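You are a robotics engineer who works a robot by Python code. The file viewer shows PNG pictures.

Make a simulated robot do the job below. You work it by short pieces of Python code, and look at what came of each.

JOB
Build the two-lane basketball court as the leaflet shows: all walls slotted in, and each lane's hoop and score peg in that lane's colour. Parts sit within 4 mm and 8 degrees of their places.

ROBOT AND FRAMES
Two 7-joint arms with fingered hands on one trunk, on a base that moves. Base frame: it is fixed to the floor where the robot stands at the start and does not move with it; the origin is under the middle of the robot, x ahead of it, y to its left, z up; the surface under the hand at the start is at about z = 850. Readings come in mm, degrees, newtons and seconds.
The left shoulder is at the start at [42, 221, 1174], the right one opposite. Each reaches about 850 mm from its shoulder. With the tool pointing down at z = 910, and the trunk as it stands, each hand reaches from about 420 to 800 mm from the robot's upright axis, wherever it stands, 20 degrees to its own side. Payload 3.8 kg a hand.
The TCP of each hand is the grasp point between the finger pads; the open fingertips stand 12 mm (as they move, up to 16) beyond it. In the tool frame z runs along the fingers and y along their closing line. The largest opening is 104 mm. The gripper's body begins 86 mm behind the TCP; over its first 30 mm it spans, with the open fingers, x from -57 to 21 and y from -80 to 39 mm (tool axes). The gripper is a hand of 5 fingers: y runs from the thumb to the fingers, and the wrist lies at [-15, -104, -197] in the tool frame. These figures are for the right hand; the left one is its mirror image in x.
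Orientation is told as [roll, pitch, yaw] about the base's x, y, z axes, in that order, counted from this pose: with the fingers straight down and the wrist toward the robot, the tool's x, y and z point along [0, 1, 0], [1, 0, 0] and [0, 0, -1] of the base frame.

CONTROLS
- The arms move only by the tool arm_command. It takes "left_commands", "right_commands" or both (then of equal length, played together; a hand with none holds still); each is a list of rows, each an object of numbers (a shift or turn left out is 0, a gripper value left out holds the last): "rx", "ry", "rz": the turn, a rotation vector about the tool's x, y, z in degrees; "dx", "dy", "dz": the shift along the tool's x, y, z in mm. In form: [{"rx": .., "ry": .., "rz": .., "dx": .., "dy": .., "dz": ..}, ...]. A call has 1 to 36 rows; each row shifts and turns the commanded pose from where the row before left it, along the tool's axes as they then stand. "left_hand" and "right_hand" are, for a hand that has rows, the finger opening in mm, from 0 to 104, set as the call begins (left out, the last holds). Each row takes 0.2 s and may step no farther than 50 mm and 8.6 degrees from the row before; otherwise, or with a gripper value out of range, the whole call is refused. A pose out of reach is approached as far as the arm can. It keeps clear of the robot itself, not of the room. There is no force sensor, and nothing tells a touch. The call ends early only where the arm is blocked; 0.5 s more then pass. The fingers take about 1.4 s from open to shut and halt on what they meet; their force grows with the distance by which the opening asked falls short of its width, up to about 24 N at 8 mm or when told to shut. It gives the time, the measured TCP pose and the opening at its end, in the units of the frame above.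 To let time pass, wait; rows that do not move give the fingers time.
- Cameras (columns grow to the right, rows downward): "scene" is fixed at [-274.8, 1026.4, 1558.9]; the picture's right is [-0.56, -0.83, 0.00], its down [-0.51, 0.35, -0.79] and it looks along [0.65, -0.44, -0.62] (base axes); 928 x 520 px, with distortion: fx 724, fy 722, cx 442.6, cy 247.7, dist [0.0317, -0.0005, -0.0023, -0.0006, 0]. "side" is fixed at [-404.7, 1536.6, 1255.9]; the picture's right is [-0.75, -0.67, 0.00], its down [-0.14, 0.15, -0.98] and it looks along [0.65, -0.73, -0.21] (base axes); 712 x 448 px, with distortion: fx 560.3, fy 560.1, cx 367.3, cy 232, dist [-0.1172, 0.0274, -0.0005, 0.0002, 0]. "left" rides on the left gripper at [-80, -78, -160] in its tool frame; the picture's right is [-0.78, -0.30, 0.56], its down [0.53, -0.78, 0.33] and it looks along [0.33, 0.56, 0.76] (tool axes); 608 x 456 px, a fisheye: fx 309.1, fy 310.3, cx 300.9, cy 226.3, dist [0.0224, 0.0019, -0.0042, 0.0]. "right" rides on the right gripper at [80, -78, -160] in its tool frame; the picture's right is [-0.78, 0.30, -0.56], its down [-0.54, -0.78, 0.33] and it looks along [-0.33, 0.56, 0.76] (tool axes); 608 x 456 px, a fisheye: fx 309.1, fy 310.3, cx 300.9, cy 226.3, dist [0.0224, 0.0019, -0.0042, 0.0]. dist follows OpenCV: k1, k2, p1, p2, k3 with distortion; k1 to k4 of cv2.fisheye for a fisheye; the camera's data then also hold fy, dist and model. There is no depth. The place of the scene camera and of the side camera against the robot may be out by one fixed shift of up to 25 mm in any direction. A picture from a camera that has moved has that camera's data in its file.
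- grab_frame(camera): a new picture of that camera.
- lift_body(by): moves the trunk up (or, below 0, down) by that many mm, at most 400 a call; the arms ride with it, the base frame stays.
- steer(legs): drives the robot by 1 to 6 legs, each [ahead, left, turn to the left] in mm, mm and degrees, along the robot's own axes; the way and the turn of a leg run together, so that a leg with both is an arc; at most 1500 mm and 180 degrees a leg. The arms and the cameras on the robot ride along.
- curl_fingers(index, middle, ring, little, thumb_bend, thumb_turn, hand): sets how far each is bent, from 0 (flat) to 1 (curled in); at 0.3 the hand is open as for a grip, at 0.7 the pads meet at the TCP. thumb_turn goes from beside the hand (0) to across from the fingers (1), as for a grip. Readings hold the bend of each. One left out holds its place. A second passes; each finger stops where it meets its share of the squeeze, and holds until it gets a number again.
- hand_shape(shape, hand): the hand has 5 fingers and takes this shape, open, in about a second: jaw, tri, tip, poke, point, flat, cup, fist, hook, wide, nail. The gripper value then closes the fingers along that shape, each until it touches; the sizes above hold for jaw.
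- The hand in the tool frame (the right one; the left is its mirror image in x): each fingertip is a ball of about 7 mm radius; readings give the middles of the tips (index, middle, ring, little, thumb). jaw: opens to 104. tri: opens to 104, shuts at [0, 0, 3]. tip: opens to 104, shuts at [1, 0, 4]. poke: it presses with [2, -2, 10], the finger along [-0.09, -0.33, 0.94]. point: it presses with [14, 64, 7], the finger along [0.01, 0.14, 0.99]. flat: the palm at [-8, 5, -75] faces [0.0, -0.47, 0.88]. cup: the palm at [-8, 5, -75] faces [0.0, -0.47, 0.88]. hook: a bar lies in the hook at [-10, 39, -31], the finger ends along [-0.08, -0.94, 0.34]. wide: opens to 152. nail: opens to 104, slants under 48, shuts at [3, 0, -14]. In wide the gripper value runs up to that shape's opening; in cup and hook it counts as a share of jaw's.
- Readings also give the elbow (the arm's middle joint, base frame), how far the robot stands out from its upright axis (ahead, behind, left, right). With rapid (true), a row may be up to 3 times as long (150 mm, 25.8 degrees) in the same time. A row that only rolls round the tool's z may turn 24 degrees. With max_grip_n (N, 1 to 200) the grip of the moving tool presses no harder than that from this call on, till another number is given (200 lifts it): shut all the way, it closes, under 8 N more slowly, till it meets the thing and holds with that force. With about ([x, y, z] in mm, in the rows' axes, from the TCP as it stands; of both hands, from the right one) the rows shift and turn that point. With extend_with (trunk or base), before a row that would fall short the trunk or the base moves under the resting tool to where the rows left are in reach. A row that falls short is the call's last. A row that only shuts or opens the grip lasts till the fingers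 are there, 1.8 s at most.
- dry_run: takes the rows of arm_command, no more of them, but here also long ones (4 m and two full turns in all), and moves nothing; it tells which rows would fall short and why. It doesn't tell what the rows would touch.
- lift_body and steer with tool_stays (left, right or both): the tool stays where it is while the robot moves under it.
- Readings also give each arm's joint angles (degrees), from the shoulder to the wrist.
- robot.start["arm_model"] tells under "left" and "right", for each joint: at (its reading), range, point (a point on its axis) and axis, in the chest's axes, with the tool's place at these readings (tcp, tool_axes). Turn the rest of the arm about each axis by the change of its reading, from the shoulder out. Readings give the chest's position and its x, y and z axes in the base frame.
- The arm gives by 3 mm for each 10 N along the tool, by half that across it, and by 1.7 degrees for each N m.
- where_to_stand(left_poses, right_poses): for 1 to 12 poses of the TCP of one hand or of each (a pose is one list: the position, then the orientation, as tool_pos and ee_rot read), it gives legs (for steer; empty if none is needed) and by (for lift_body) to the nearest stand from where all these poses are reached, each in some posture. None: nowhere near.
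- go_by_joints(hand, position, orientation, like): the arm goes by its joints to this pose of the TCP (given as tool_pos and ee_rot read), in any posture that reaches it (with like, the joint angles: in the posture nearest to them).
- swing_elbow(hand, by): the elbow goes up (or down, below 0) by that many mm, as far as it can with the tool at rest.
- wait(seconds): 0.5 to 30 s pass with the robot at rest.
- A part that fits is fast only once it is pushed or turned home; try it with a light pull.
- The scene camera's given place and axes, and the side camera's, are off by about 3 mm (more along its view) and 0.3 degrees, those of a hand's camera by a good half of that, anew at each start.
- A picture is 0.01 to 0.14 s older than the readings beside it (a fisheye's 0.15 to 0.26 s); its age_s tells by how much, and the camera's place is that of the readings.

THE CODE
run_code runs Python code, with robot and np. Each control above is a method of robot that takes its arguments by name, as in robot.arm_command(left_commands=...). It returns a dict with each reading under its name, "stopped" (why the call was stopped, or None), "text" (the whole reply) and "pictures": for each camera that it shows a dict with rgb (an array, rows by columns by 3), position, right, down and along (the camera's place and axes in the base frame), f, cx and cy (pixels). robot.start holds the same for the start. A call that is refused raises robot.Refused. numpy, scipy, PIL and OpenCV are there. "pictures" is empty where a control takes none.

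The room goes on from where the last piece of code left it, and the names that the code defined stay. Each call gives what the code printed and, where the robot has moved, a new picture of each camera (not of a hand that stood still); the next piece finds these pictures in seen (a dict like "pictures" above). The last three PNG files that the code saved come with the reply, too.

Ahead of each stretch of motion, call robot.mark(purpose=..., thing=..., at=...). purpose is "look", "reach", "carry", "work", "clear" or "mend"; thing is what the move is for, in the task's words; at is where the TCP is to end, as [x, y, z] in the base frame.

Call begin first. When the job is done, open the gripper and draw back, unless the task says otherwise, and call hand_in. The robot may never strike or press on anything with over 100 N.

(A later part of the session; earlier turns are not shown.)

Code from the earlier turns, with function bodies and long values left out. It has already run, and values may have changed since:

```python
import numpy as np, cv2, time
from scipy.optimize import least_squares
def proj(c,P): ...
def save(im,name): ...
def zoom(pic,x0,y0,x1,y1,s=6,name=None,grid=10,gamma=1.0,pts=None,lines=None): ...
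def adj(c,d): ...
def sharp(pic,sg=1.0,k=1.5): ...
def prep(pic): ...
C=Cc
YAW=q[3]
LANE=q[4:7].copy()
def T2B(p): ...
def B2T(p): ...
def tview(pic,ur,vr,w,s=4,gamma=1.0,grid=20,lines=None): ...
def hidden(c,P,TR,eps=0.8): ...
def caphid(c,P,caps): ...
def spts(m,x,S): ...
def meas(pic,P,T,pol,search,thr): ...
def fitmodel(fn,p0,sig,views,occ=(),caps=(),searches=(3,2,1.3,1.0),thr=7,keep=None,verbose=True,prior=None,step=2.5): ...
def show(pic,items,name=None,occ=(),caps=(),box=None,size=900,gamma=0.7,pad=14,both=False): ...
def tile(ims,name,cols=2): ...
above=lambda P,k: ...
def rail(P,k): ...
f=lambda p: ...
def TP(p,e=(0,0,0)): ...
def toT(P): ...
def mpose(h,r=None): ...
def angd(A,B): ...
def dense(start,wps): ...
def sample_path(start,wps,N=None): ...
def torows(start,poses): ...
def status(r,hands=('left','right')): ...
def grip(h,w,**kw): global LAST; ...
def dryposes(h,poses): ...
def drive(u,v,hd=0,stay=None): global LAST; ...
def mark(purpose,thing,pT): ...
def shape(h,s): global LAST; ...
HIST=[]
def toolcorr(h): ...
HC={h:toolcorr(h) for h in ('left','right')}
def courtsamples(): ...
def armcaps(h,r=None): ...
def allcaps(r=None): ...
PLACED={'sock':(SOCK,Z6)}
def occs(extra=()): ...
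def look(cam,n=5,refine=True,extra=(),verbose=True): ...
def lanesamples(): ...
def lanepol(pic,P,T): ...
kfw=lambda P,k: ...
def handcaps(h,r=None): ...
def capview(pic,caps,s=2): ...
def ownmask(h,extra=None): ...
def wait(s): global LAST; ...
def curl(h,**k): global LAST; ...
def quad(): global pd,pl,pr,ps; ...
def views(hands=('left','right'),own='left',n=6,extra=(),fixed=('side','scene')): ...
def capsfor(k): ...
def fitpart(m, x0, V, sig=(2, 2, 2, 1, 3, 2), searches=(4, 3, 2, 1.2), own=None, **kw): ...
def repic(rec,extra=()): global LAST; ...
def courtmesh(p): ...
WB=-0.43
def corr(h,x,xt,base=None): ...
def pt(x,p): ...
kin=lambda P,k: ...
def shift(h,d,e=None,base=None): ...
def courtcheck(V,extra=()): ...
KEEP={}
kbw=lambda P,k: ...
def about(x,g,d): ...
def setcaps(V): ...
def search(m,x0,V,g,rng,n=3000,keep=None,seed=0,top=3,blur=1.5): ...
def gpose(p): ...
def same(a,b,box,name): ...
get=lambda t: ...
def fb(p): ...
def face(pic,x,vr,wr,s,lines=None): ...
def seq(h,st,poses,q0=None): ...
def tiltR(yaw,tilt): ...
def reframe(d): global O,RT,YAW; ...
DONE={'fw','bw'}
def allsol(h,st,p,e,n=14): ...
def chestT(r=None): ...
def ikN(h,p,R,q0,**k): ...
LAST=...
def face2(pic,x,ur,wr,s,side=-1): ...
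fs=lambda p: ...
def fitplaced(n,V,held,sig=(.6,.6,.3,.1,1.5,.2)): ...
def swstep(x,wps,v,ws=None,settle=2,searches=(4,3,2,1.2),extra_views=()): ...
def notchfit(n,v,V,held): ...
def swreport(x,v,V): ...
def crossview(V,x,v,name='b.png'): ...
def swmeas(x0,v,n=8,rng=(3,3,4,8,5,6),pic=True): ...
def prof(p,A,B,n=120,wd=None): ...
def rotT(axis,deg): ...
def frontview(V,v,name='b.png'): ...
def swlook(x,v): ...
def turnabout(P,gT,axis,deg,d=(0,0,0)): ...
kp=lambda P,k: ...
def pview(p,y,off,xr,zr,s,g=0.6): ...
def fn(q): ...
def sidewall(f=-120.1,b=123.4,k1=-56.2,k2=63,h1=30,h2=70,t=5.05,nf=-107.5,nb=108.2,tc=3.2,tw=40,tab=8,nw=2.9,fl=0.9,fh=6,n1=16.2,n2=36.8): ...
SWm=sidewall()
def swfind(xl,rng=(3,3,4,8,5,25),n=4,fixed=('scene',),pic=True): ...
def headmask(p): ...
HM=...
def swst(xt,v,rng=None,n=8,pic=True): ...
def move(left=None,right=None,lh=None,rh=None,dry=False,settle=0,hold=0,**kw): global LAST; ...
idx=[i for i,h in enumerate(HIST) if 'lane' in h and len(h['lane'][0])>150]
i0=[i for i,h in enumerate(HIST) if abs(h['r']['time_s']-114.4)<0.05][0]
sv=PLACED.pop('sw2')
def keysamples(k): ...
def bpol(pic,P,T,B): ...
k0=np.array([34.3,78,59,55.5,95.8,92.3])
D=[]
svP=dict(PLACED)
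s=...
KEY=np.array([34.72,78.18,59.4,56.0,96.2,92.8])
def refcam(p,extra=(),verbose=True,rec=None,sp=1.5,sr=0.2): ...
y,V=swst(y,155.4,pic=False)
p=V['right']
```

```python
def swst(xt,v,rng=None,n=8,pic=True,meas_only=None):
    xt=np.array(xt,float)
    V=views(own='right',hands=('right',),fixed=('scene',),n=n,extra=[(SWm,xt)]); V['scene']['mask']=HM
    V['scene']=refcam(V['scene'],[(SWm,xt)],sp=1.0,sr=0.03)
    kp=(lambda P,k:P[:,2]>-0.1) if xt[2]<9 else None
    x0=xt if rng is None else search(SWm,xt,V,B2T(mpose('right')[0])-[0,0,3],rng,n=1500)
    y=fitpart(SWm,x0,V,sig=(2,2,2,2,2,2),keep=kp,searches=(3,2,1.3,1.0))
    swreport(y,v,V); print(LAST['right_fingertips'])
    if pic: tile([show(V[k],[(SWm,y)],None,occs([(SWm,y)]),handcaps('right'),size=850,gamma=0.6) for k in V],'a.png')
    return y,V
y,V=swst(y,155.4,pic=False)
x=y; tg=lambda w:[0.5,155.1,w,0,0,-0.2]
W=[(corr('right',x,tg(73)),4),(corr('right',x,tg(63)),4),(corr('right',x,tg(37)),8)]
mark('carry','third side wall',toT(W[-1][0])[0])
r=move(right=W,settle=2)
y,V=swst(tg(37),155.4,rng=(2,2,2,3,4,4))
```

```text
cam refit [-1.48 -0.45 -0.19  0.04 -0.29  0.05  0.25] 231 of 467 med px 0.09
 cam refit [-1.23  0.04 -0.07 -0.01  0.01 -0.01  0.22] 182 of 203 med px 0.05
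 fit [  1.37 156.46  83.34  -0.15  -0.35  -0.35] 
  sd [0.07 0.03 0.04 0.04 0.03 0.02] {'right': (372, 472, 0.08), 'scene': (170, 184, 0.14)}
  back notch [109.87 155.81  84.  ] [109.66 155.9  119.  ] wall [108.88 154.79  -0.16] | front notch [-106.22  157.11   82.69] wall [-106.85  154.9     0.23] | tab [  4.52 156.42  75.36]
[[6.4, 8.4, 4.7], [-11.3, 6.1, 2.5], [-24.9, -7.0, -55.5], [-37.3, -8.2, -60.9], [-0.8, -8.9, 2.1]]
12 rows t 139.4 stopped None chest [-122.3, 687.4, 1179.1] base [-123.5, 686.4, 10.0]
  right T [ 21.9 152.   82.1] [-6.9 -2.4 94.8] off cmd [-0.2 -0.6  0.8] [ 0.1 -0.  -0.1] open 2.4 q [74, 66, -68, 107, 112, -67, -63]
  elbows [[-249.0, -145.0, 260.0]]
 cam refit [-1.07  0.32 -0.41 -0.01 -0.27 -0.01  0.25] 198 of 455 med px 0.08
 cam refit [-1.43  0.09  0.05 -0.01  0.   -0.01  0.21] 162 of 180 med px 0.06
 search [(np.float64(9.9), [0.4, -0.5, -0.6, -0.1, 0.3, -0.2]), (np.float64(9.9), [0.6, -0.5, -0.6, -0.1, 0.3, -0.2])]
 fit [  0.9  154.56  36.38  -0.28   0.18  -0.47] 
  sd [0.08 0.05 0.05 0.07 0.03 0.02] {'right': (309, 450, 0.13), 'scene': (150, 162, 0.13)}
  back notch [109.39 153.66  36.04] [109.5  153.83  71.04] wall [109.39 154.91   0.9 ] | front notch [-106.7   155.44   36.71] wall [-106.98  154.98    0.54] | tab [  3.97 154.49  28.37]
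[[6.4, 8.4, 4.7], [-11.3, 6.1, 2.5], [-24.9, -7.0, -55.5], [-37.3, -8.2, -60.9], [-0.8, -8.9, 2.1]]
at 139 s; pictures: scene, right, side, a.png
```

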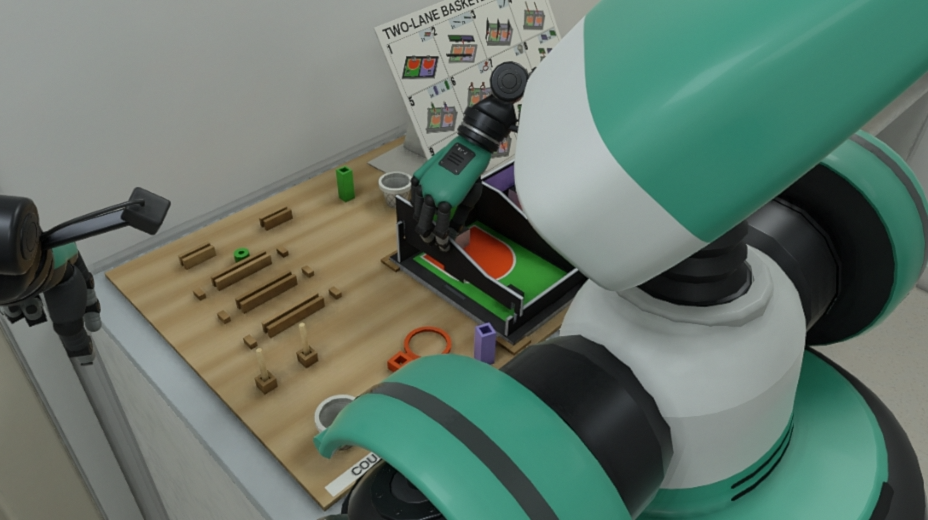

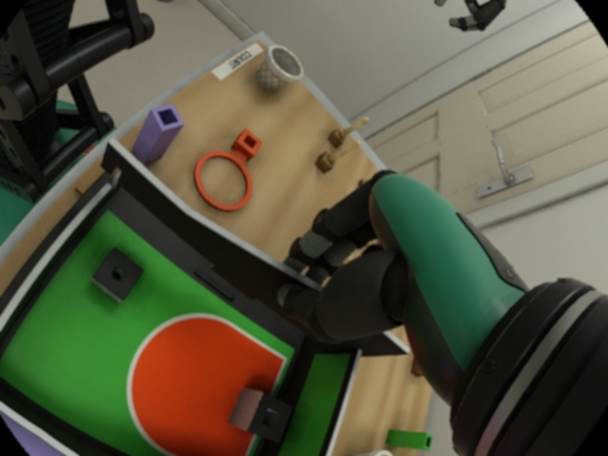

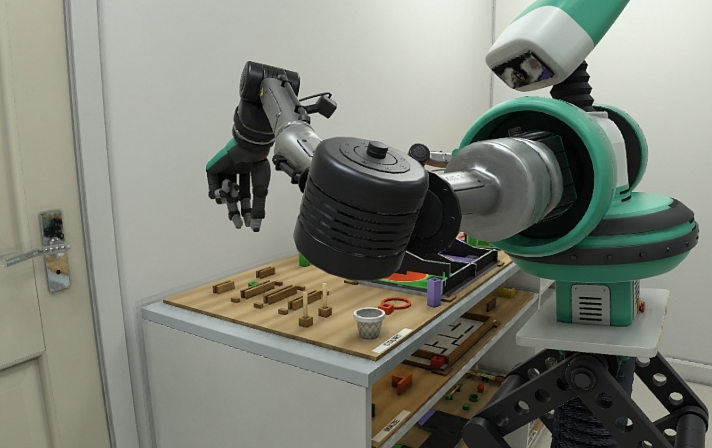

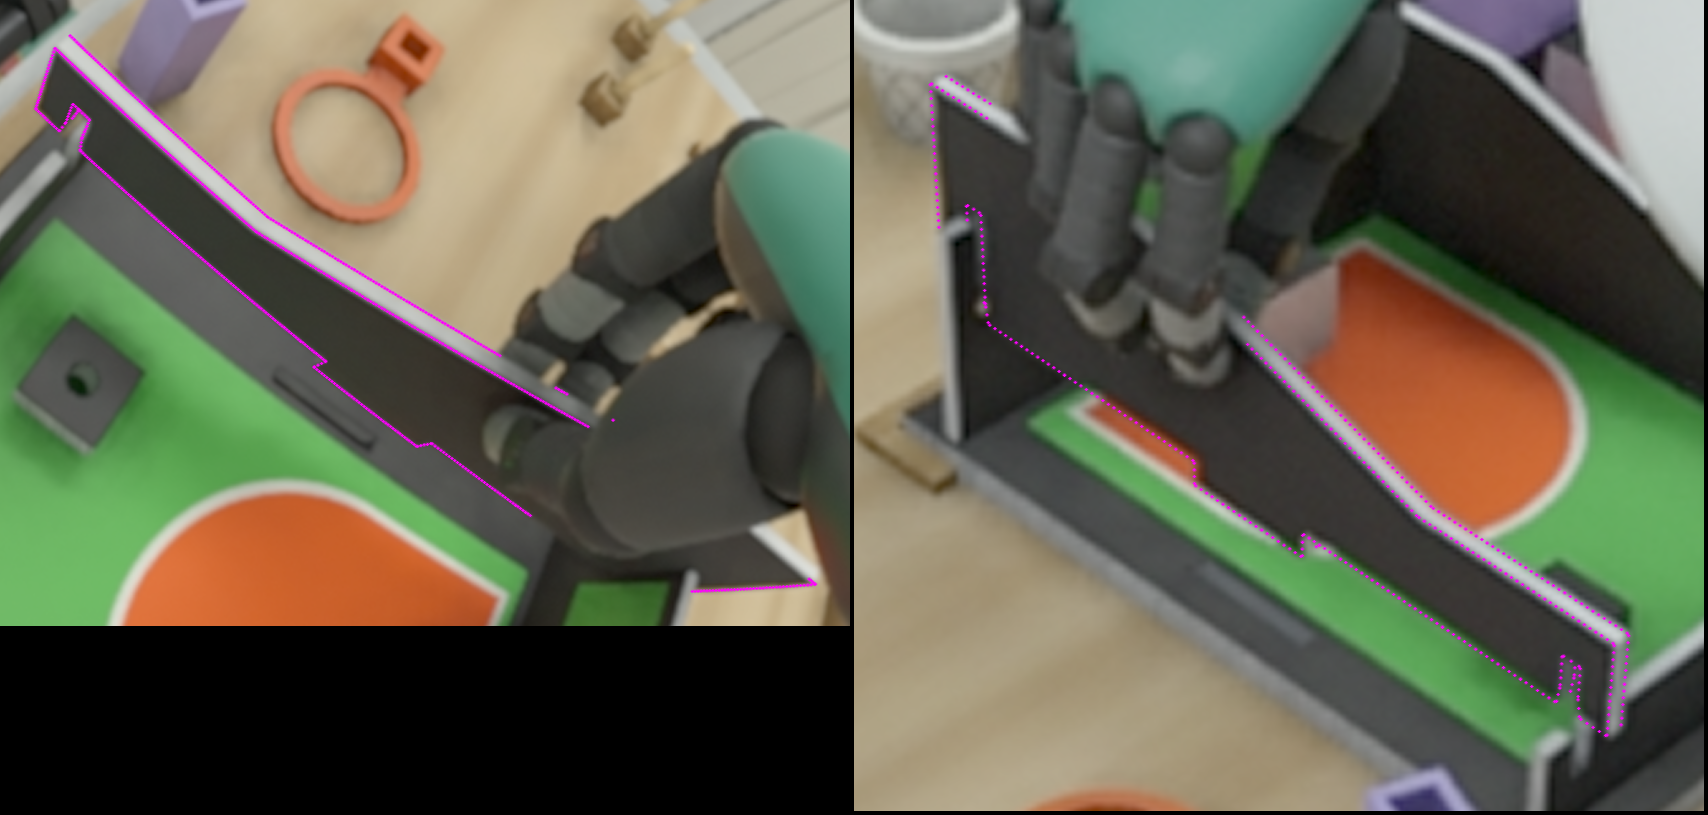

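```python
x=y; tg=lambda w:[0.6,155.05,w,0,0,-0.1]
W=[(corr('right',x,tg(35)),1.5),(corr('right',x,tg(27)),2.5),(corr('right',x,tg(17)),4)]
mark('carry','third side wall',toT(W[-1][0])[0])
r=move(right=W,settle=2)
y,V=swst(tg(17),155.4,rng=(2,2,3,2,4,2)); frontview(V,155.4)
```

```text
10 rows t 141.5 stopped None chest [-122.3, 687.4, 1179.1] base [-123.5, 686.4, 10.0]
  right T [ 22.4 153.3  62.3] [-7.2 -2.7 95.3] off cmd [0.8 0.2 0.3] [-0. -0. -0.] open 2.4 q [72, 66, -69, 107, 112, -65, -66]
  elbows [[-253.0, -144.0, 254.0]]
 cam refit [-0.93  1.66 -0.39 -0.01 -0.12  0.02  0.24] 176 of 448 med px 0.08
 cam refit [-1.42  0.17 -0.05 -0.01 -0.   -0.02  0.2 ] 132 of 141 med px 0.05
 search [(np.float64(9.6), [-0.2, -0.4, 0.1, 0.5, -0.1, 0.1]), (np.float64(9.6), [0.2, -0.1, -0.3, 0.2, 0.4, 0.3])]
 fit [  0.84 155.    16.72  -0.08  -0.04  -0.06] 
  sd [0.08 0.06 0.05 0.08 0.04 0.03] {'right': (291, 436, 0.12), 'scene': (139, 154, 0.12)}
  back notch [109.34 154.9   16.79] [109.32 154.94  51.79] wall [109.91 154.4    0.83] | front notch [-106.76  155.11   16.65] wall [-107.04  155.03    0.56] | tab [  3.95 154.99   8.72]
[[6.4, 8.4, 4.7], [-11.3, 6.1, 2.5], [-24.9, -7.0, -55.5], [-37.3, -8.2, -60.9], [-0.8, -8.9, 2.1]]
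at 142 s; pictures: scene, right, side, a.png, b.png
```

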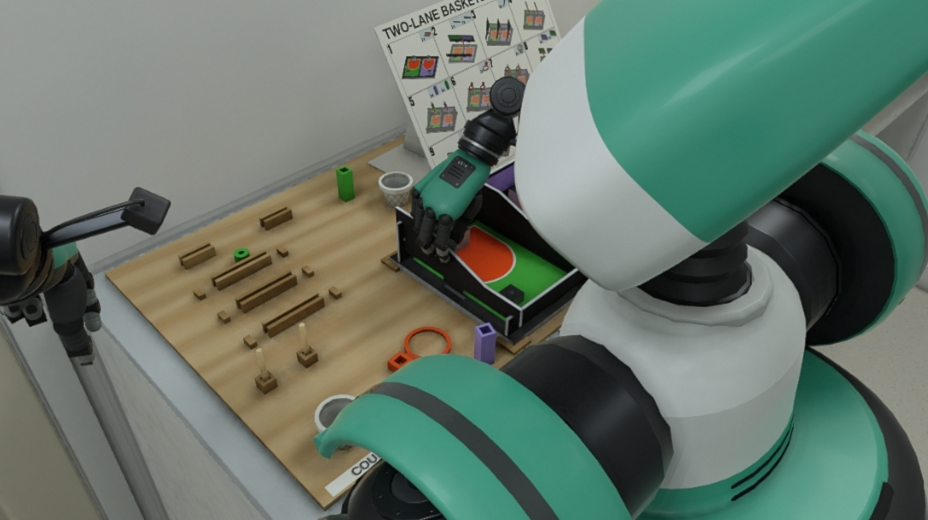

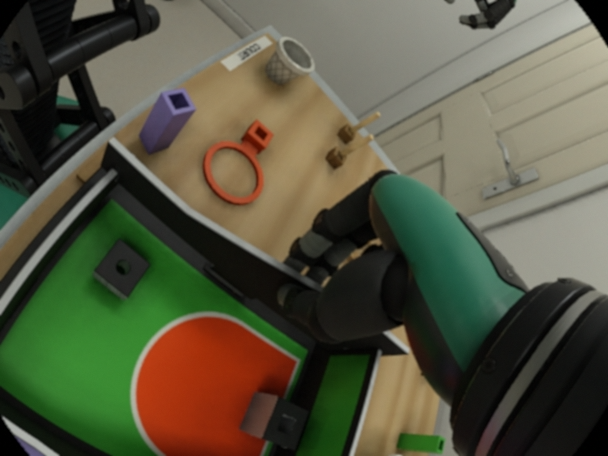

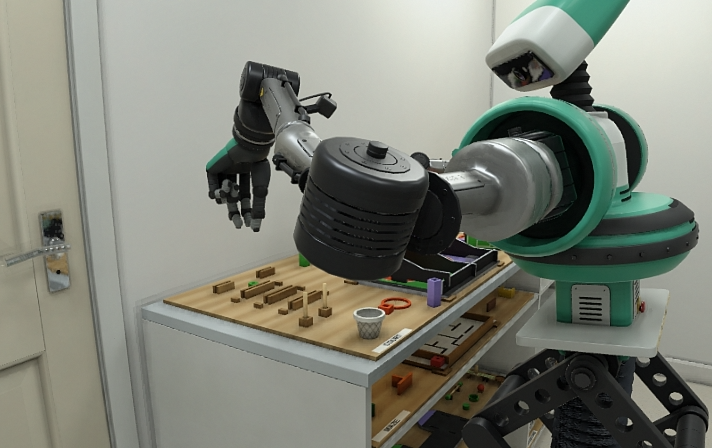

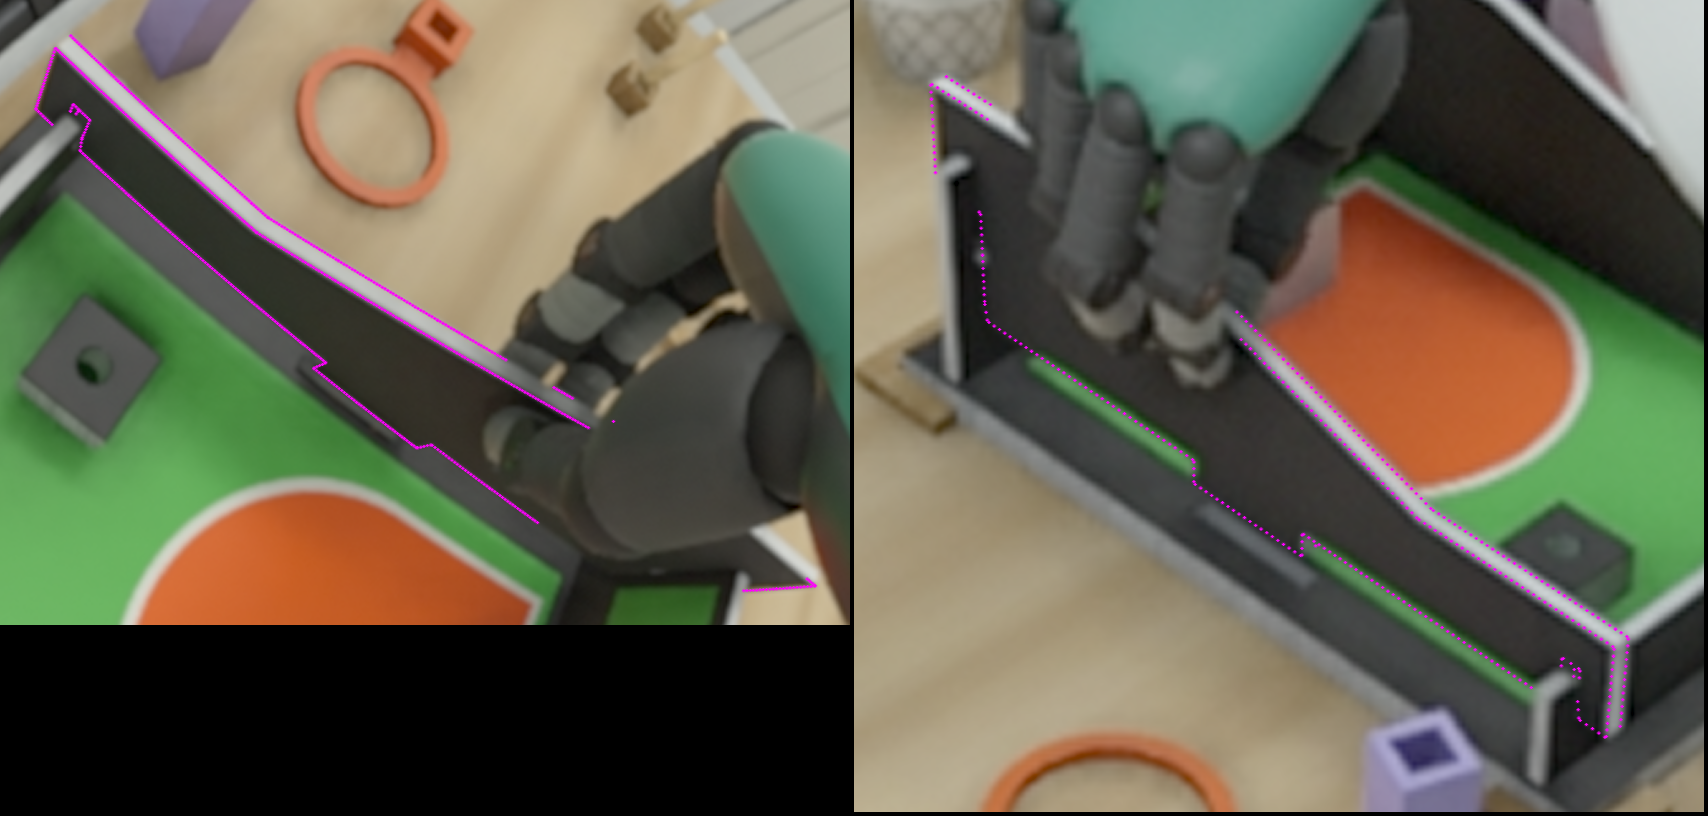

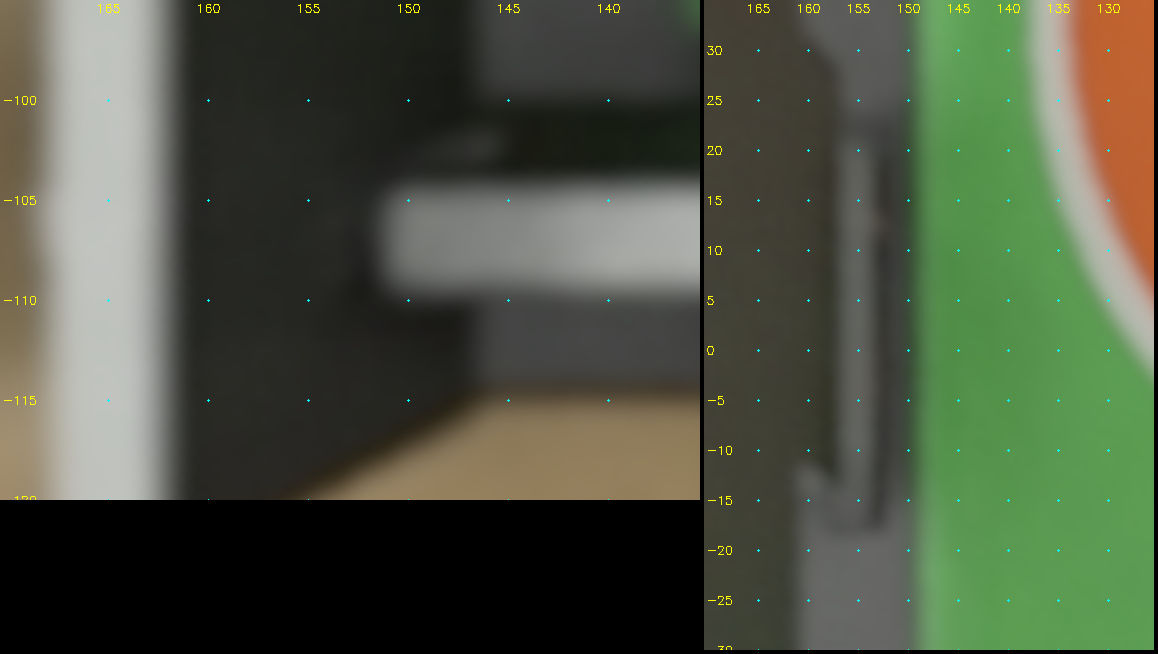

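```python
x=y; tg=lambda w:[0.5,155.25,w,0,0,-0.05]
W=[(corr('right',x,tg(15.5)),1.5),(corr('right',x,tg(5)),2),(corr('right',x,tg(-2.5)),2.5)]
mark('work','third side wall',toT(W[-1][0])[0])
r=move(right=W,settle=2)
y,V=swst(tg(-0.4),155.4); frontview(V,155.4)
```

```text
13 rows t 144.2 stopped None chest [-122.6, 687.4, 1179.1] base [-123.5, 686.4, 10.0]
  right T [ 21.2 153.8  44.4] [-7.3 -2.8 95.3] off cmd [-0.1  0.5  1.6] [-0.2 -0.1 -0. ] open 2.4 q [70, 66, -70, 106, 111, -63, -67]
  elbows [[-253.0, -145.0, 246.0]]
 cam refit [-2.51  1.69  0.79  0.06 -0.1  -0.03  0.25] 150 of 435 med px 0.07
 cam refit [-1.02 -0.36 -0.39 -0.    0.01 -0.02  0.21] 104 of 113 med px 0.07
 fit [ -0.08 155.12  -0.1   -0.32  -0.09  -0.  ] 
  sd [0.09 0.19 0.06 0.23 0.04 0.05] {'right': (210, 401, 0.1), 'scene': (93, 137, 0.07)}
  back notch [108.42 155.12   0.06] [108.37 155.32  35.06] wall [109.03 154.48   0.19] | front notch [-107.68  155.13   -0.26] wall [-107.12  155.02    0.24] | tab [  3.03 155.08  -8.1 ]
[[6.4, 8.4, 4.7], [-11.3, 6.1, 2.5], [-24.9, -7.0, -55.5], [-37.3, -8.2, -60.9], [-0.8, -8.9, 2.1]]
at 144 s; pictures: scene, right, side, a.png, b.png
```

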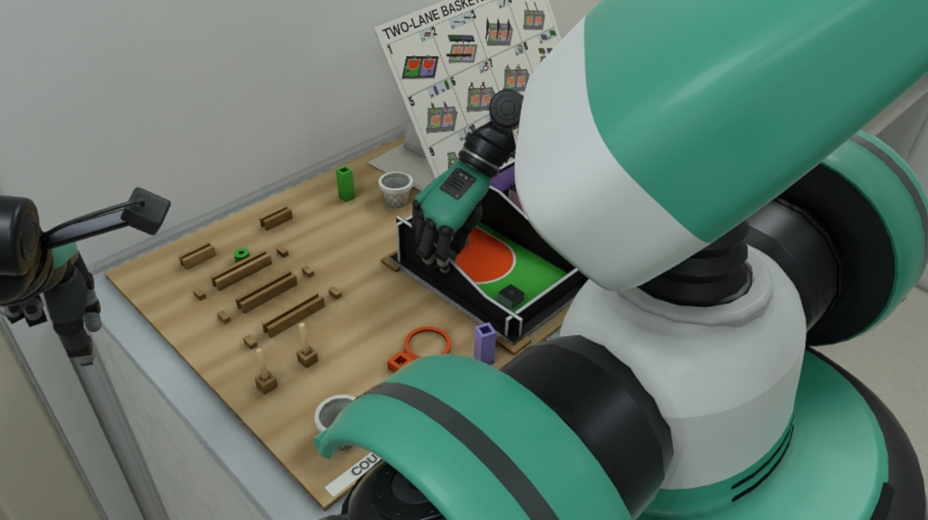

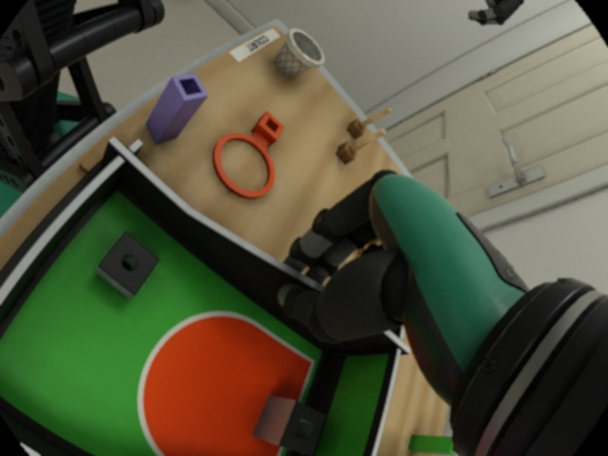

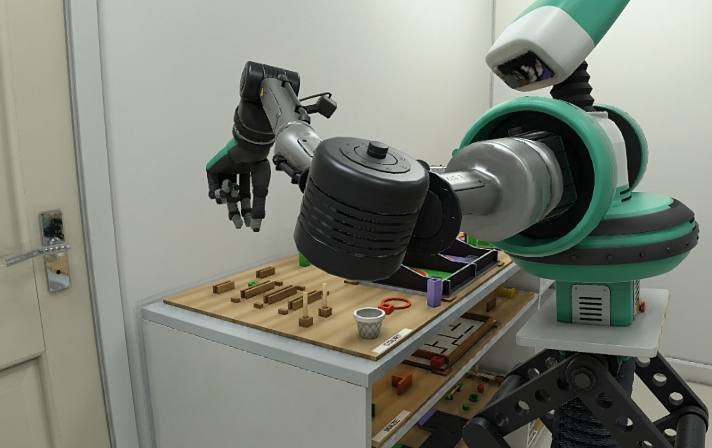

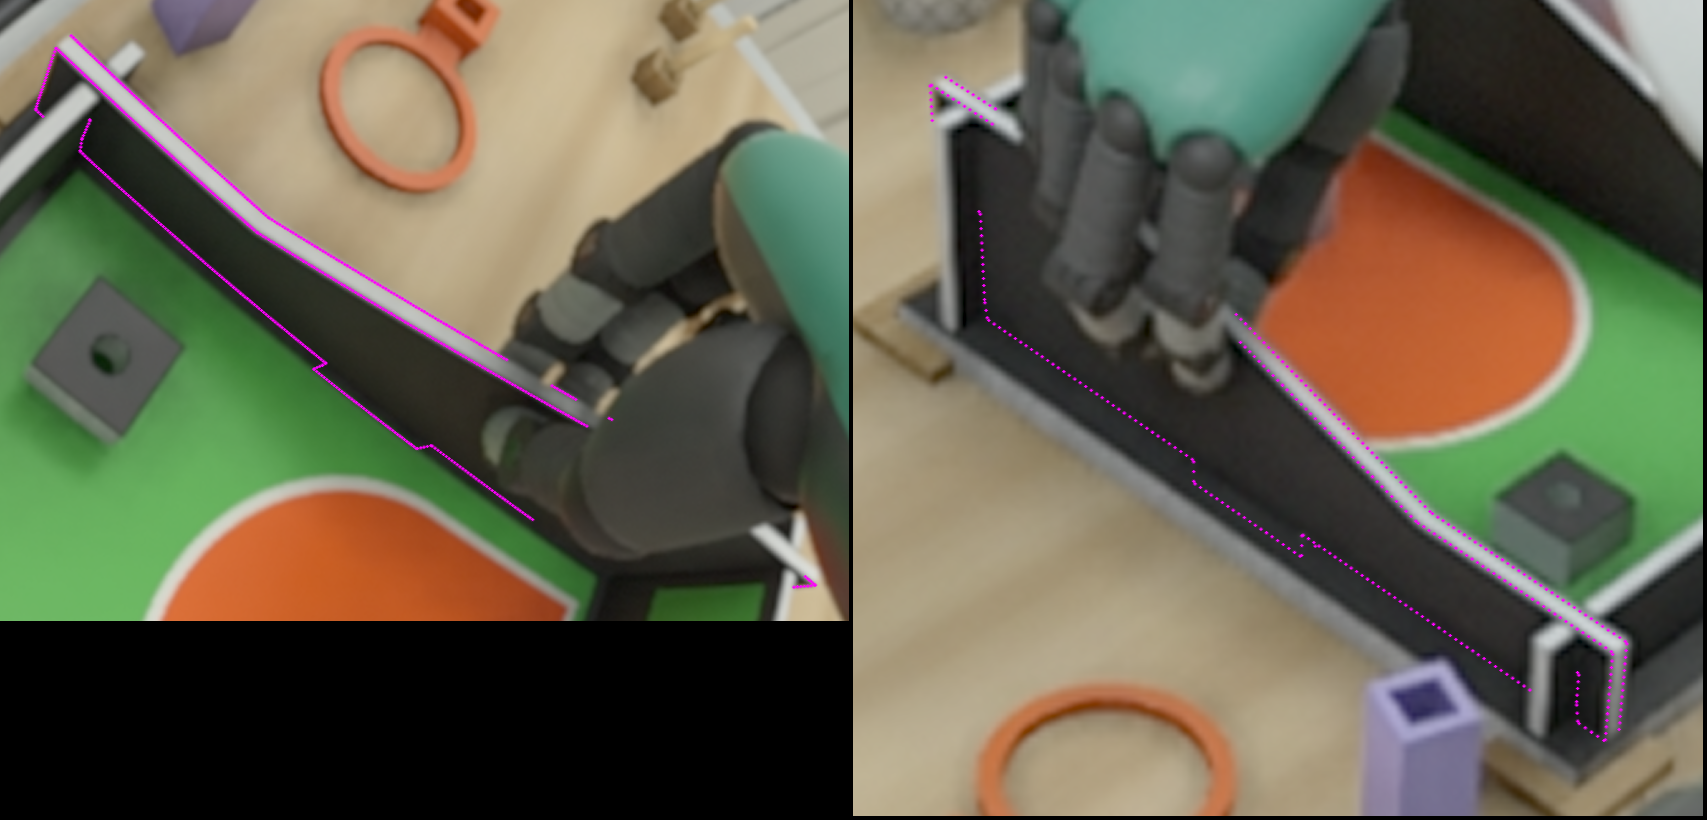

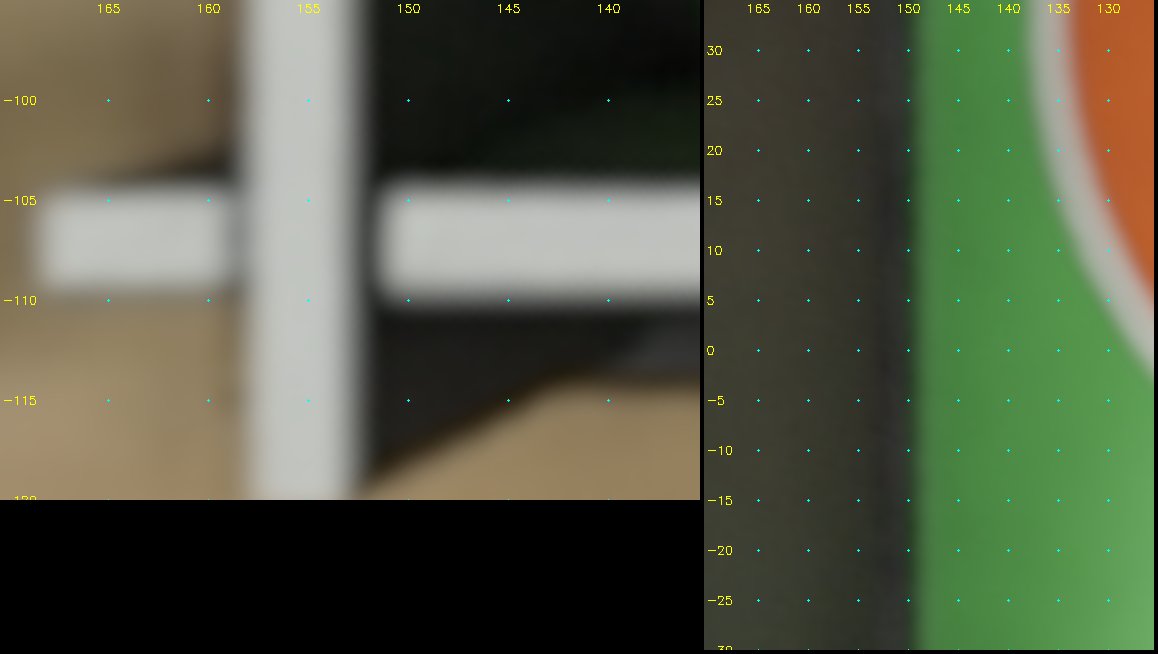

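```python
PLACED['sw1']=(SWm,np.array([0.2,155.2,WB,0,0,0.])); DONE.add('sw1')
print(type(C),list(C.keys()),{k:(type(v).__name__, list(v.keys())[:8]) for k,v in KEEP.items()})
for i,h in enumerate(HIST): 
    LASTk=h['r']; tp=B2T(np.array(LASTk[h['cam']+'_tool_pos'])); print(i,h['cam'],LASTk['time_s'],np.round(tp).tolist(),np.round(np.array(LASTk[h['cam']+'_ee_rot'])-[0,0,YAW]).tolist(),end=' | ')
tile([np.clip(C[k]['rgb'],0,255) for k in C],'a.png',2)
```

```text
<class 'dict'> ['scene', 'side', 'left', 'right'] {'mid1': ('dict', ['position', 'right', 'down', 'along', 'f', 'cx', 'cy', 'fy']), 'bwpre': ('dict', ['position', 'right', 'down', 'along', 'f', 'cx', 'cy', 'fy']), 'left_high': ('dict', ['position', 'right', 'down', 'along', 'f', 'cx', 'cy', 'fy']), 'right_high': ('dict', ['position', 'right', 'down', 'along', 'f', 'cx', 'cy', 'fy']), 'left_far': ('dict', ['position', 'right', 'down', 'along', 'f', 'cx', 'cy', 'fy']), 'right_racks': ('dict', ['position', 'right', 'down', 'along', 'f', 'cx', 'cy', 'fy']), 'right_bead': ('dict', ['position', 'right', 'down', 'along', 'f', 'cx', 'cy', 'fy'])}
0 left 9.6 [-65.0, 1.0, 288.0] [0.0, 0.0, -10.0] | 1 right 9.6 [6.0, -366.0, 230.0] [0.0, 0.0, -10.0] | 2 left 12.7 [169.0, 33.0, 63.0] [0.0, -0.0, 0.0] | 3 left 15.4 [168.0, 31.0, 21.0] [0.0, -0.0, 0.0] | 4 left 18.7 [-107.0, 23.0, 37.0] [0.0, -0.0, 0.0] | 5 left 18.7 [-107.0, 23.0, 37.0] [0.0, -0.0, 0.0] | 6 right 18.7 [6.0, -366.0, 230.0] [0.0, 0.0, -10.0] | 7 left 18.7 [-107.0, 23.0, 37.0] [0.0, -0.0, 0.0] | 8 right 18.7 [6.0, -366.0, 230.0] [0.0, 0.0, -10.0] | 9 left 20.7 [-108.0, 22.0, 38.0] [0.0, -0.0, 0.0] | 10 right 20.7 [6.0, -366.0, 230.0] [0.0, 0.0, -10.0] | 11 left 21.6 [-108.0, 22.0, 38.0] [0.0, -0.0, 0.0] | 12 right 21.6 [6.0, -366.0, 230.0] [0.0, 0.0, -10.0] |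 13 left 22.1 [-108.0, 22.0, 38.0] [0.0, -0.0, 0.0] | 14 right 22.1 [6.0, -366.0, 230.0] [0.0, 0.0, -10.0] | 15 left 23.1 [-107.0, 20.0, 32.0] [-2.0, -2.0, -7.0] | 16 right 23.1 [6.0, -366.0, 230.0] [0.0, 0.0, -10.0] | 17 left 23.8 [-106.0, 21.0, 31.0] [-2.0, -2.0, -6.0] | 18 right 23.8 [6.0, -366.0, 230.0] [0.0, 0.0, -10.0] | 19 left 25.2 [-106.0, 21.0, 24.0] [-2.0, -2.0, -6.0] | 20 right 25.2 [6.0, -366.0, 230.0] [0.0, 0.0, -10.0] | 21 left 29.5 [-59.0, 61.0, 132.0] [0.0, 0.0, -0.0] | 22 right 29.5 [4.0, -367.0, 230.0] [0.0, 0.0, -10.0] | 23 left 32.8 [52.0, 132.0, 131.0] [0.0, 0.0, 0.0] | 24 left 35.3 [333.0, 304.0, 101.0] [-0.0, 0.0, 0.0] | 25 left 37.8 [337.0, 305.0, 60.0] [0.0, 0.0, 0.0] | 26 left 39.7 [328.0, 306.0, 158.0] [0.0, 0.0, 0.0] | 27 left 40.9 [328.0, 306.0, 158.0] [0.0, 0.0, 0.0] | 28 left 44.9 [113.0, -1.0, 104.0] [-1.0, -3.0, -2.0] | 29 right 44.9 [6.0, -366.0, 231.0] [0.0, 0.0, -10.0] | 30 left 46.6 [110.0, -1.0, 71.0] [0.0, -5.0, -2.0] | 31 right 46.6 [6.0, -366.0, 231.0] [0.0, 0.0, -10.0] | 32 left 48.1 [111.0, -1.0, 64.0] [1.0, -5.0, -2.0] | 33 left 53.3 [24.0, 360.0, 221.0] [0.0, -0.0, -20.0] | 34 right 55.7 [-2.0, -114.0, 231.0] [0.0, 0.0, -10.0] | 35 left 55.7 [15.0, 613.0, 220.0] [-0.0, -0.0, -20.0] | 36 right 61.0 [116.0, 320.0, 170.0] [-8.0, 0.0, 0.0] | 37 right 63.1 [127.0, 327.0, 88.0] [-8.0, 0.0, 0.0] | 38 left 63.1 [17.0, 611.0, 220.0] [0.0, -0.0, -20.0] | 39 right 65.8 [128.0, 326.0, 46.0] [-8.0, 0.0, 0.0] | 40 right 67.5 [119.0, 321.0, 140.0] [-8.0, 0.0, 0.0] | 41 left 67.5 [17.0, 611.0, 220.0] [0.0, -0.0, -20.0] | 42 right 71.4 [21.0, -157.0, 126.0] [-8.0, -1.0, 98.0] | 43 right 72.9 [21.0, -157.0, 120.0] [-8.0, -1.0, 99.0] | 44 right 75.7 [20.0, -157.0, 85.0] [-8.0, -1.0, 99.0] | 45 right 78.6 [21.0, -155.0, 67.0] [-8.0, -1.0, 99.0]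 | 46 right 80.5 [25.0, -156.0, 81.0] [-2.0, -1.0, 99.0] | 47 right 82.0 [28.0, -156.0, 82.0] [0.0, 2.0, 97.0] | 48 right 83.5 [28.0, -156.0, 81.0] [0.0, -1.0, 90.0] | 49 right 84.8 [28.0, -156.0, 82.0] [0.0, -1.0, 90.0] | 50 right 85.4 [28.0, -156.0, 82.0] [0.0, -1.0, 90.0] | 51 right 86.7 [29.0, -157.0, 79.0] [3.0, -1.0, 90.0] | 52 right 89.4 [26.0, -157.0, 74.0] [3.0, -1.0, 90.0] | 53 right 91.5 [29.0, -158.0, 65.0] [2.0, -1.0, 90.0] | 54 right 91.5 [29.0, -158.0, 65.0] [2.0, -1.0, 90.0] | 55 right 92.5 [28.0, -158.0, 64.0] [3.0, -1.0, 90.0] | 56 right 93.9 [33.0, -156.0, 59.0] [4.0, 0.0, 90.0] | 57 right 95.0 [32.0, -157.0, 57.0] [4.0, 0.0, 89.0] | 58 right 96.0 [32.0, -156.0, 58.0] [3.0, 0.0, 88.0] | 59 right 97.7 [31.0, -157.0, 57.0] [0.0, 0.0, 89.0] | 60 right 99.4 [31.0, -156.0, 53.0] [0.0, -3.0, 89.0] | 61 right 100.9 [31.0, -157.0, 47.0] [0.0, -3.0, 89.0] | 62 right 106.5 [193.0, 325.0, 46.0] [-8.0, -0.0, 0.0] | 63 right 109.2 [195.0, 325.0, 86.0] [-8.0, -0.0, 0.0] | 64 right 110.1 [195.0, 325.0, 86.0] [-8.0, -0.0, 0.0] | 65 right 114.4 [21.0, 1.0, 136.0] [-13.0, -4.0, 86.0] | 66 right 115.9 [21.0, 0.0, 121.0] [-10.0, -3.0, 91.0] | 67 right 118.0 [23.0, -1.0, 84.0] [-10.0, -3.0, 91.0] | 68 right 120.3 [20.0, -3.0, 63.0] [-10.0, -3.0, 91.0] | 69 right 122.0 [22.0, -0.0, 57.0] [-10.0, -3.0, 90.0] | 70 right 124.1 [22.0, -1.0, 46.0] [-10.0, -4.0, 90.0] | 71 right 129.8 [255.0, 325.0, 47.0] [-8.0, 0.0, 0.0] | 72 right 133.0 [250.0, 318.0, 117.0] [-8.0, 0.0, 0.0] | 73 right 136.9 [24.0, 154.0, 129.0] [-7.0, -2.0, 95.0] | 74 right 136.9 [24.0, 154.0, 129.0] [-7.0, -2.0, 95.0] | 75 right 136.9 [24.0, 154.0, 129.0] [-7.0, -2.0, 95.0] | 76 right 139.4 [22.0, 152.0, 82.0] [-7.0, -2.0, 95.0] | 77 right 141.5 [22.0, 153.0, 62.0] [-7.0, -3.0, 95.0] | 78 right 144.2 [21.0, 154.0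, 44.0] [-7.0, -3.0, 95.0] |
at 144 s; pictures: a.png
```

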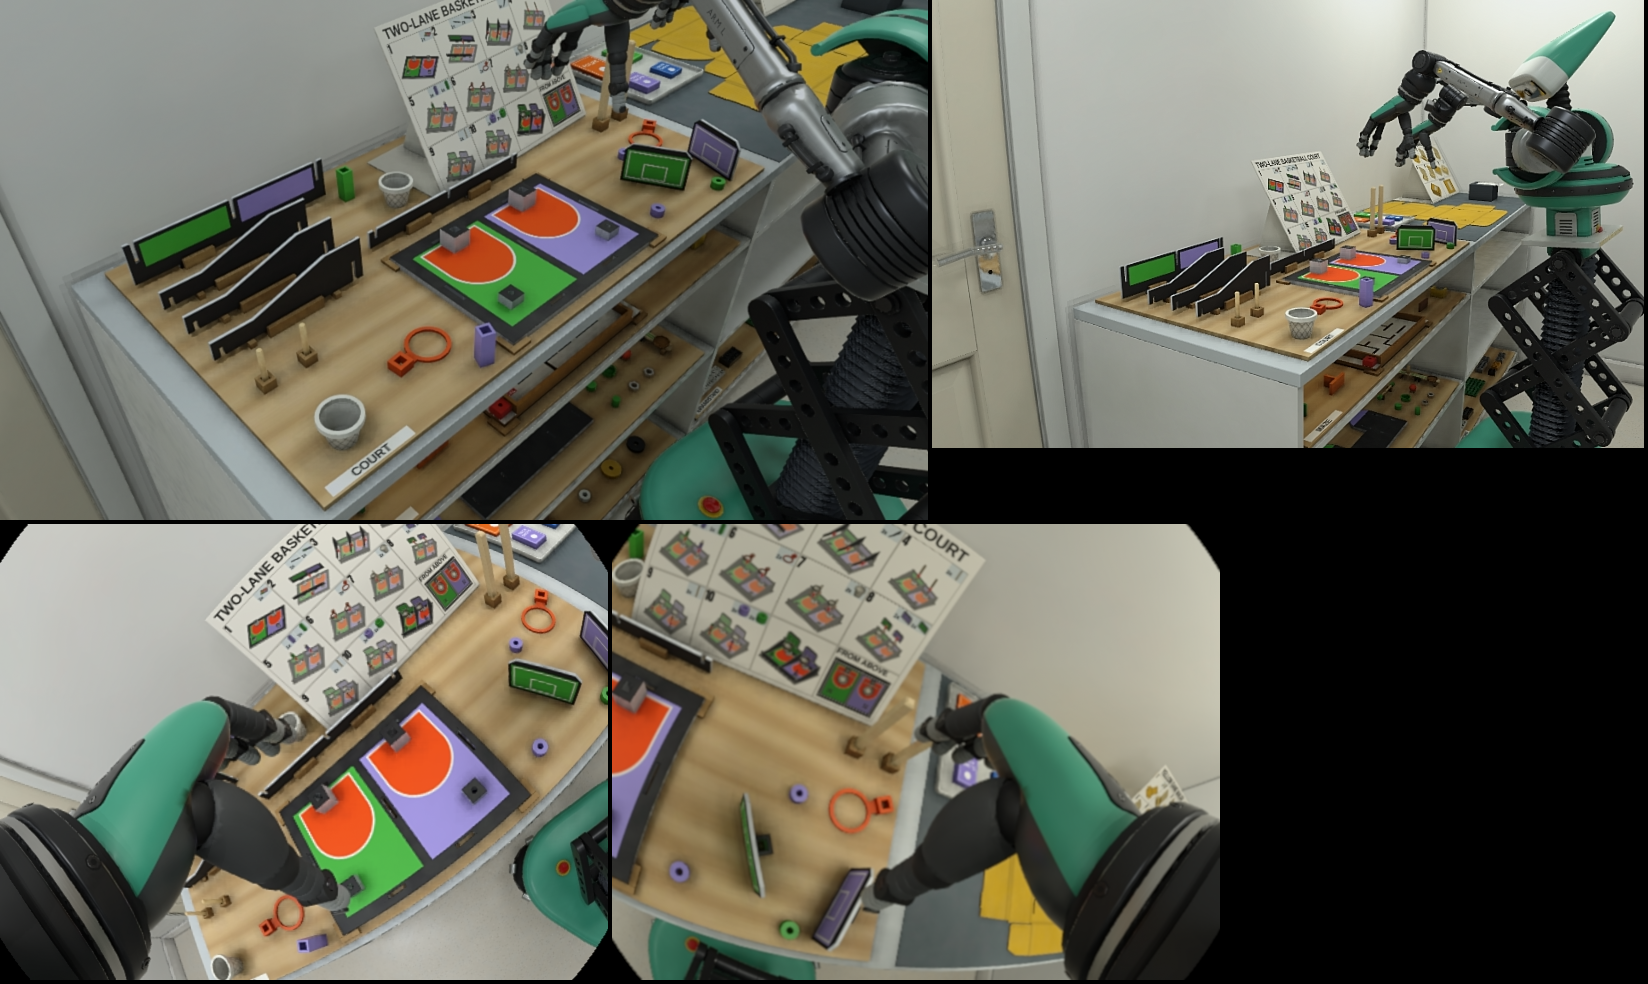

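```python
def hp(i,refine=False):
    global LAST
    rec=HIST[i]; keep=LAST; LAST=rec['r']; cam=rec['cam']; tp,R=mpose(cam); p=adj(rec['raw'],np.r_[R@HC[cam][:3],R@HC[cam][3:]]); prep(p)
    p['caps']=handcaps('left')+handcaps('right')
    if refine:
        sv=dict(PLACED); t=rec['r']['time_s']
        for k,tt in (('fw',25),('bw',48),('sw3',100),('sw2',124),('sw1',144)):
            if t<tt: PLACED.pop(k)
        try: p=refcam(p,(),True)
        finally: PLACED.clear(); PLACED.update(sv)
    LAST=keep; return p
def big(p,s=2,g=0.8): return 255*(cv2.resize(np.clip(p['rgb'],0,255).astype(np.float32),None,fx=s,fy=s,interpolation=cv2.INTER_CUBIC).clip(0,255)/255)**g
tile([big(hp(i),1.5) for i in (0,1,34,21)],'a.png',2)
```

```text
at 144 s; pictures: a.png
```

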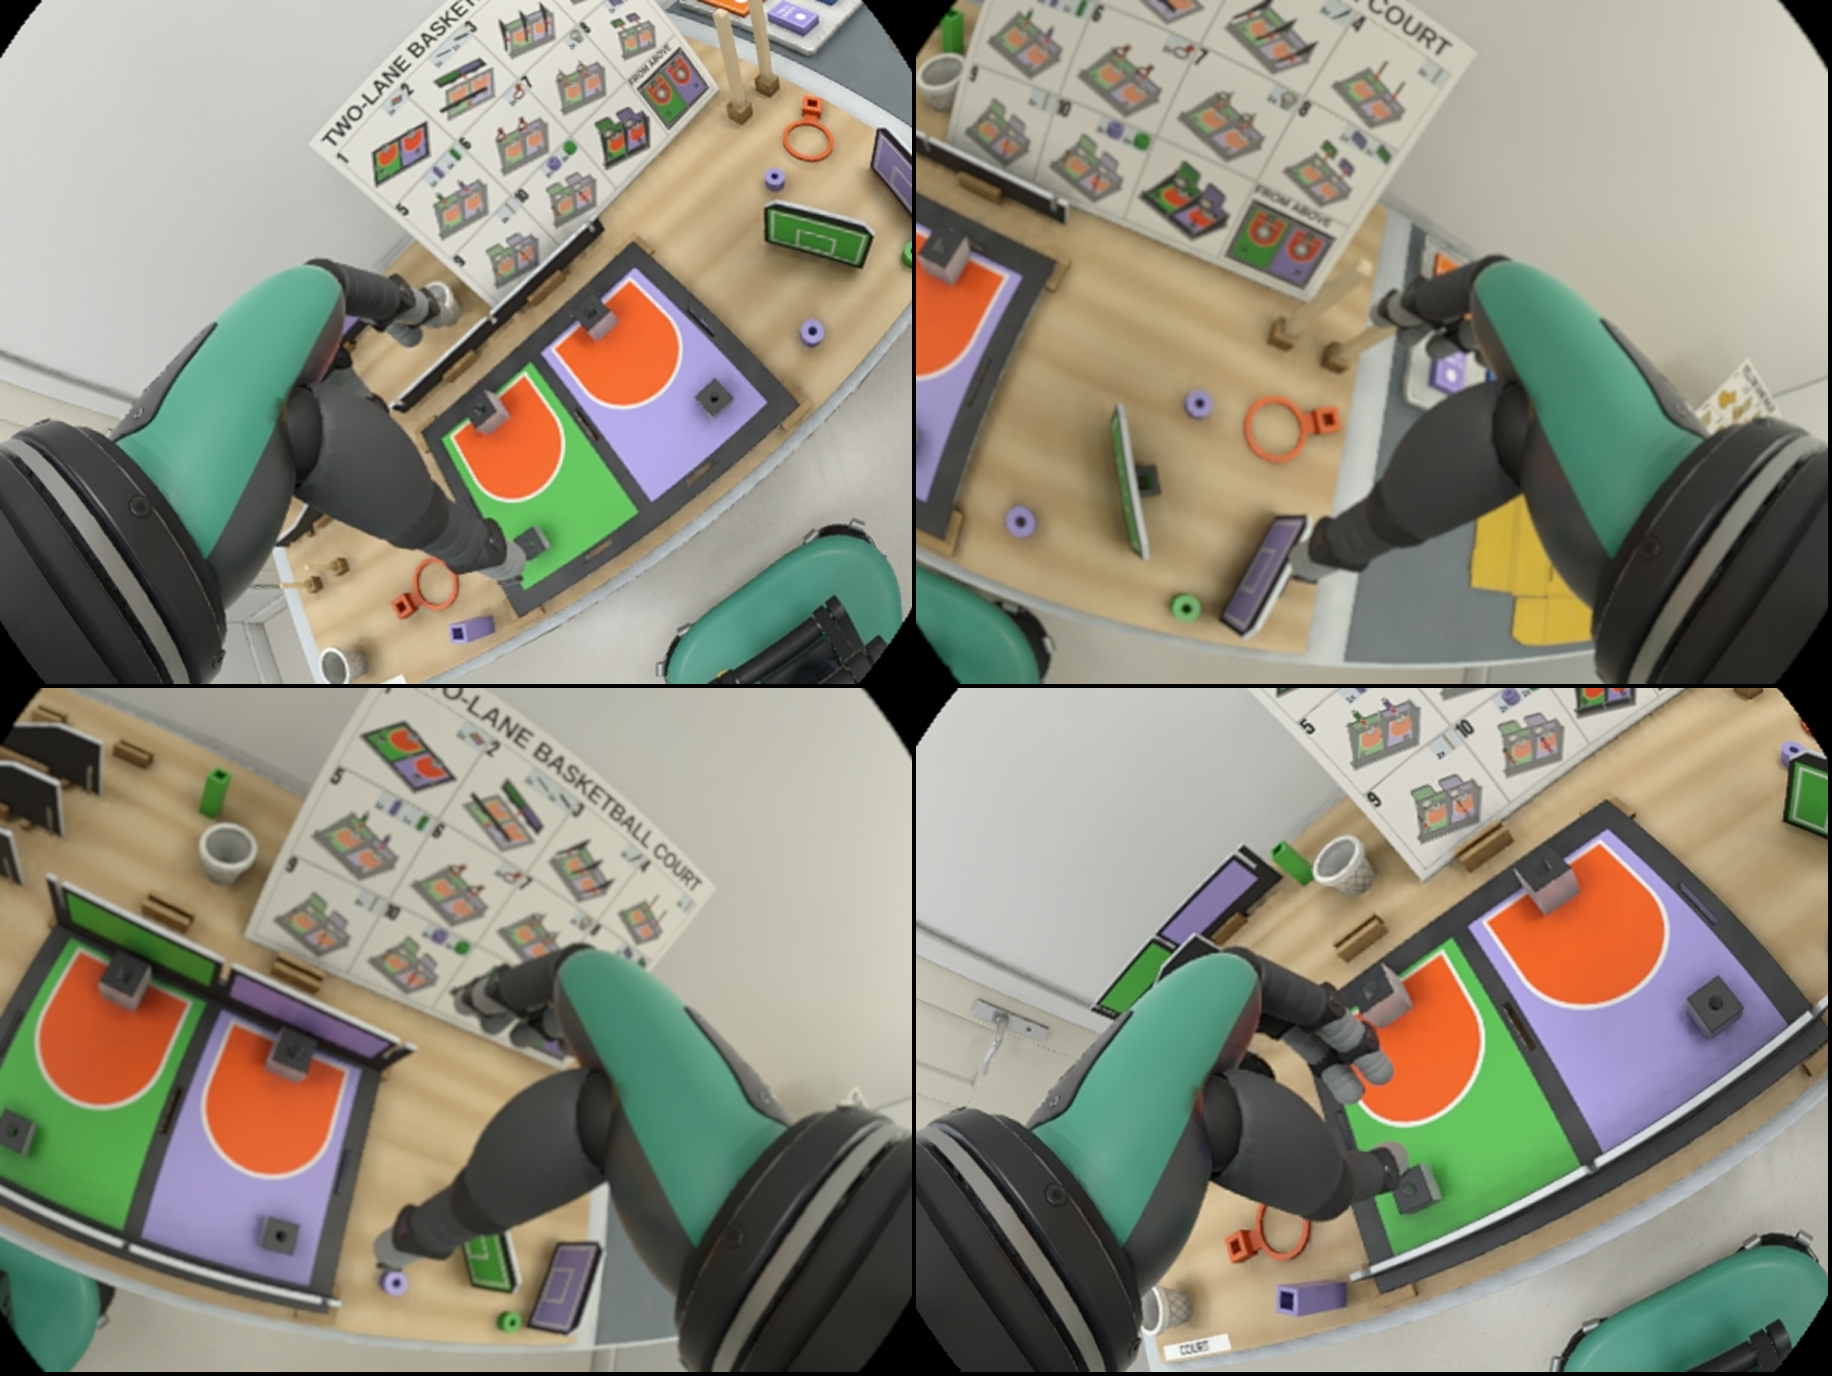

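```python
def avgpic(ids,refine=False):
    ps=[hp(i) for i in ids]; p=hp(ids[0],refine); p=dict(p); p['rgb']=np.mean([q['rgb'] for q in ps],0); p.pop('_sp',None); prep(p); return p
R1=avgpic([1,6,8,10,12,14,16,18,20],True); L0=hp(0,True)
s1=sharp(R1,1.2,1.2)
tile([zoom(s1,135,85,300,200,5.5,grid=0,gamma=0.9),zoom(s1,235,25,345,145,5.3,grid=0,gamma=0.9),zoom(s1,200,150,330,320,4.5,grid=0,gamma=0.9),zoom(s1,110,255,275,430,4.5,grid=0,gamma=0.8)],'a.png',2)
```

```text
cam refit [-0.57  0.03  0.42 -0.09 -0.01  0.04  0.33] 104 of 509 med px 0.07
 cam refit [ 0.31 -1.01 -0.59 -0.06  0.1  -0.05  0.18] 489 of 517 med px 0.07
at 144 s; pictures: a.png
```

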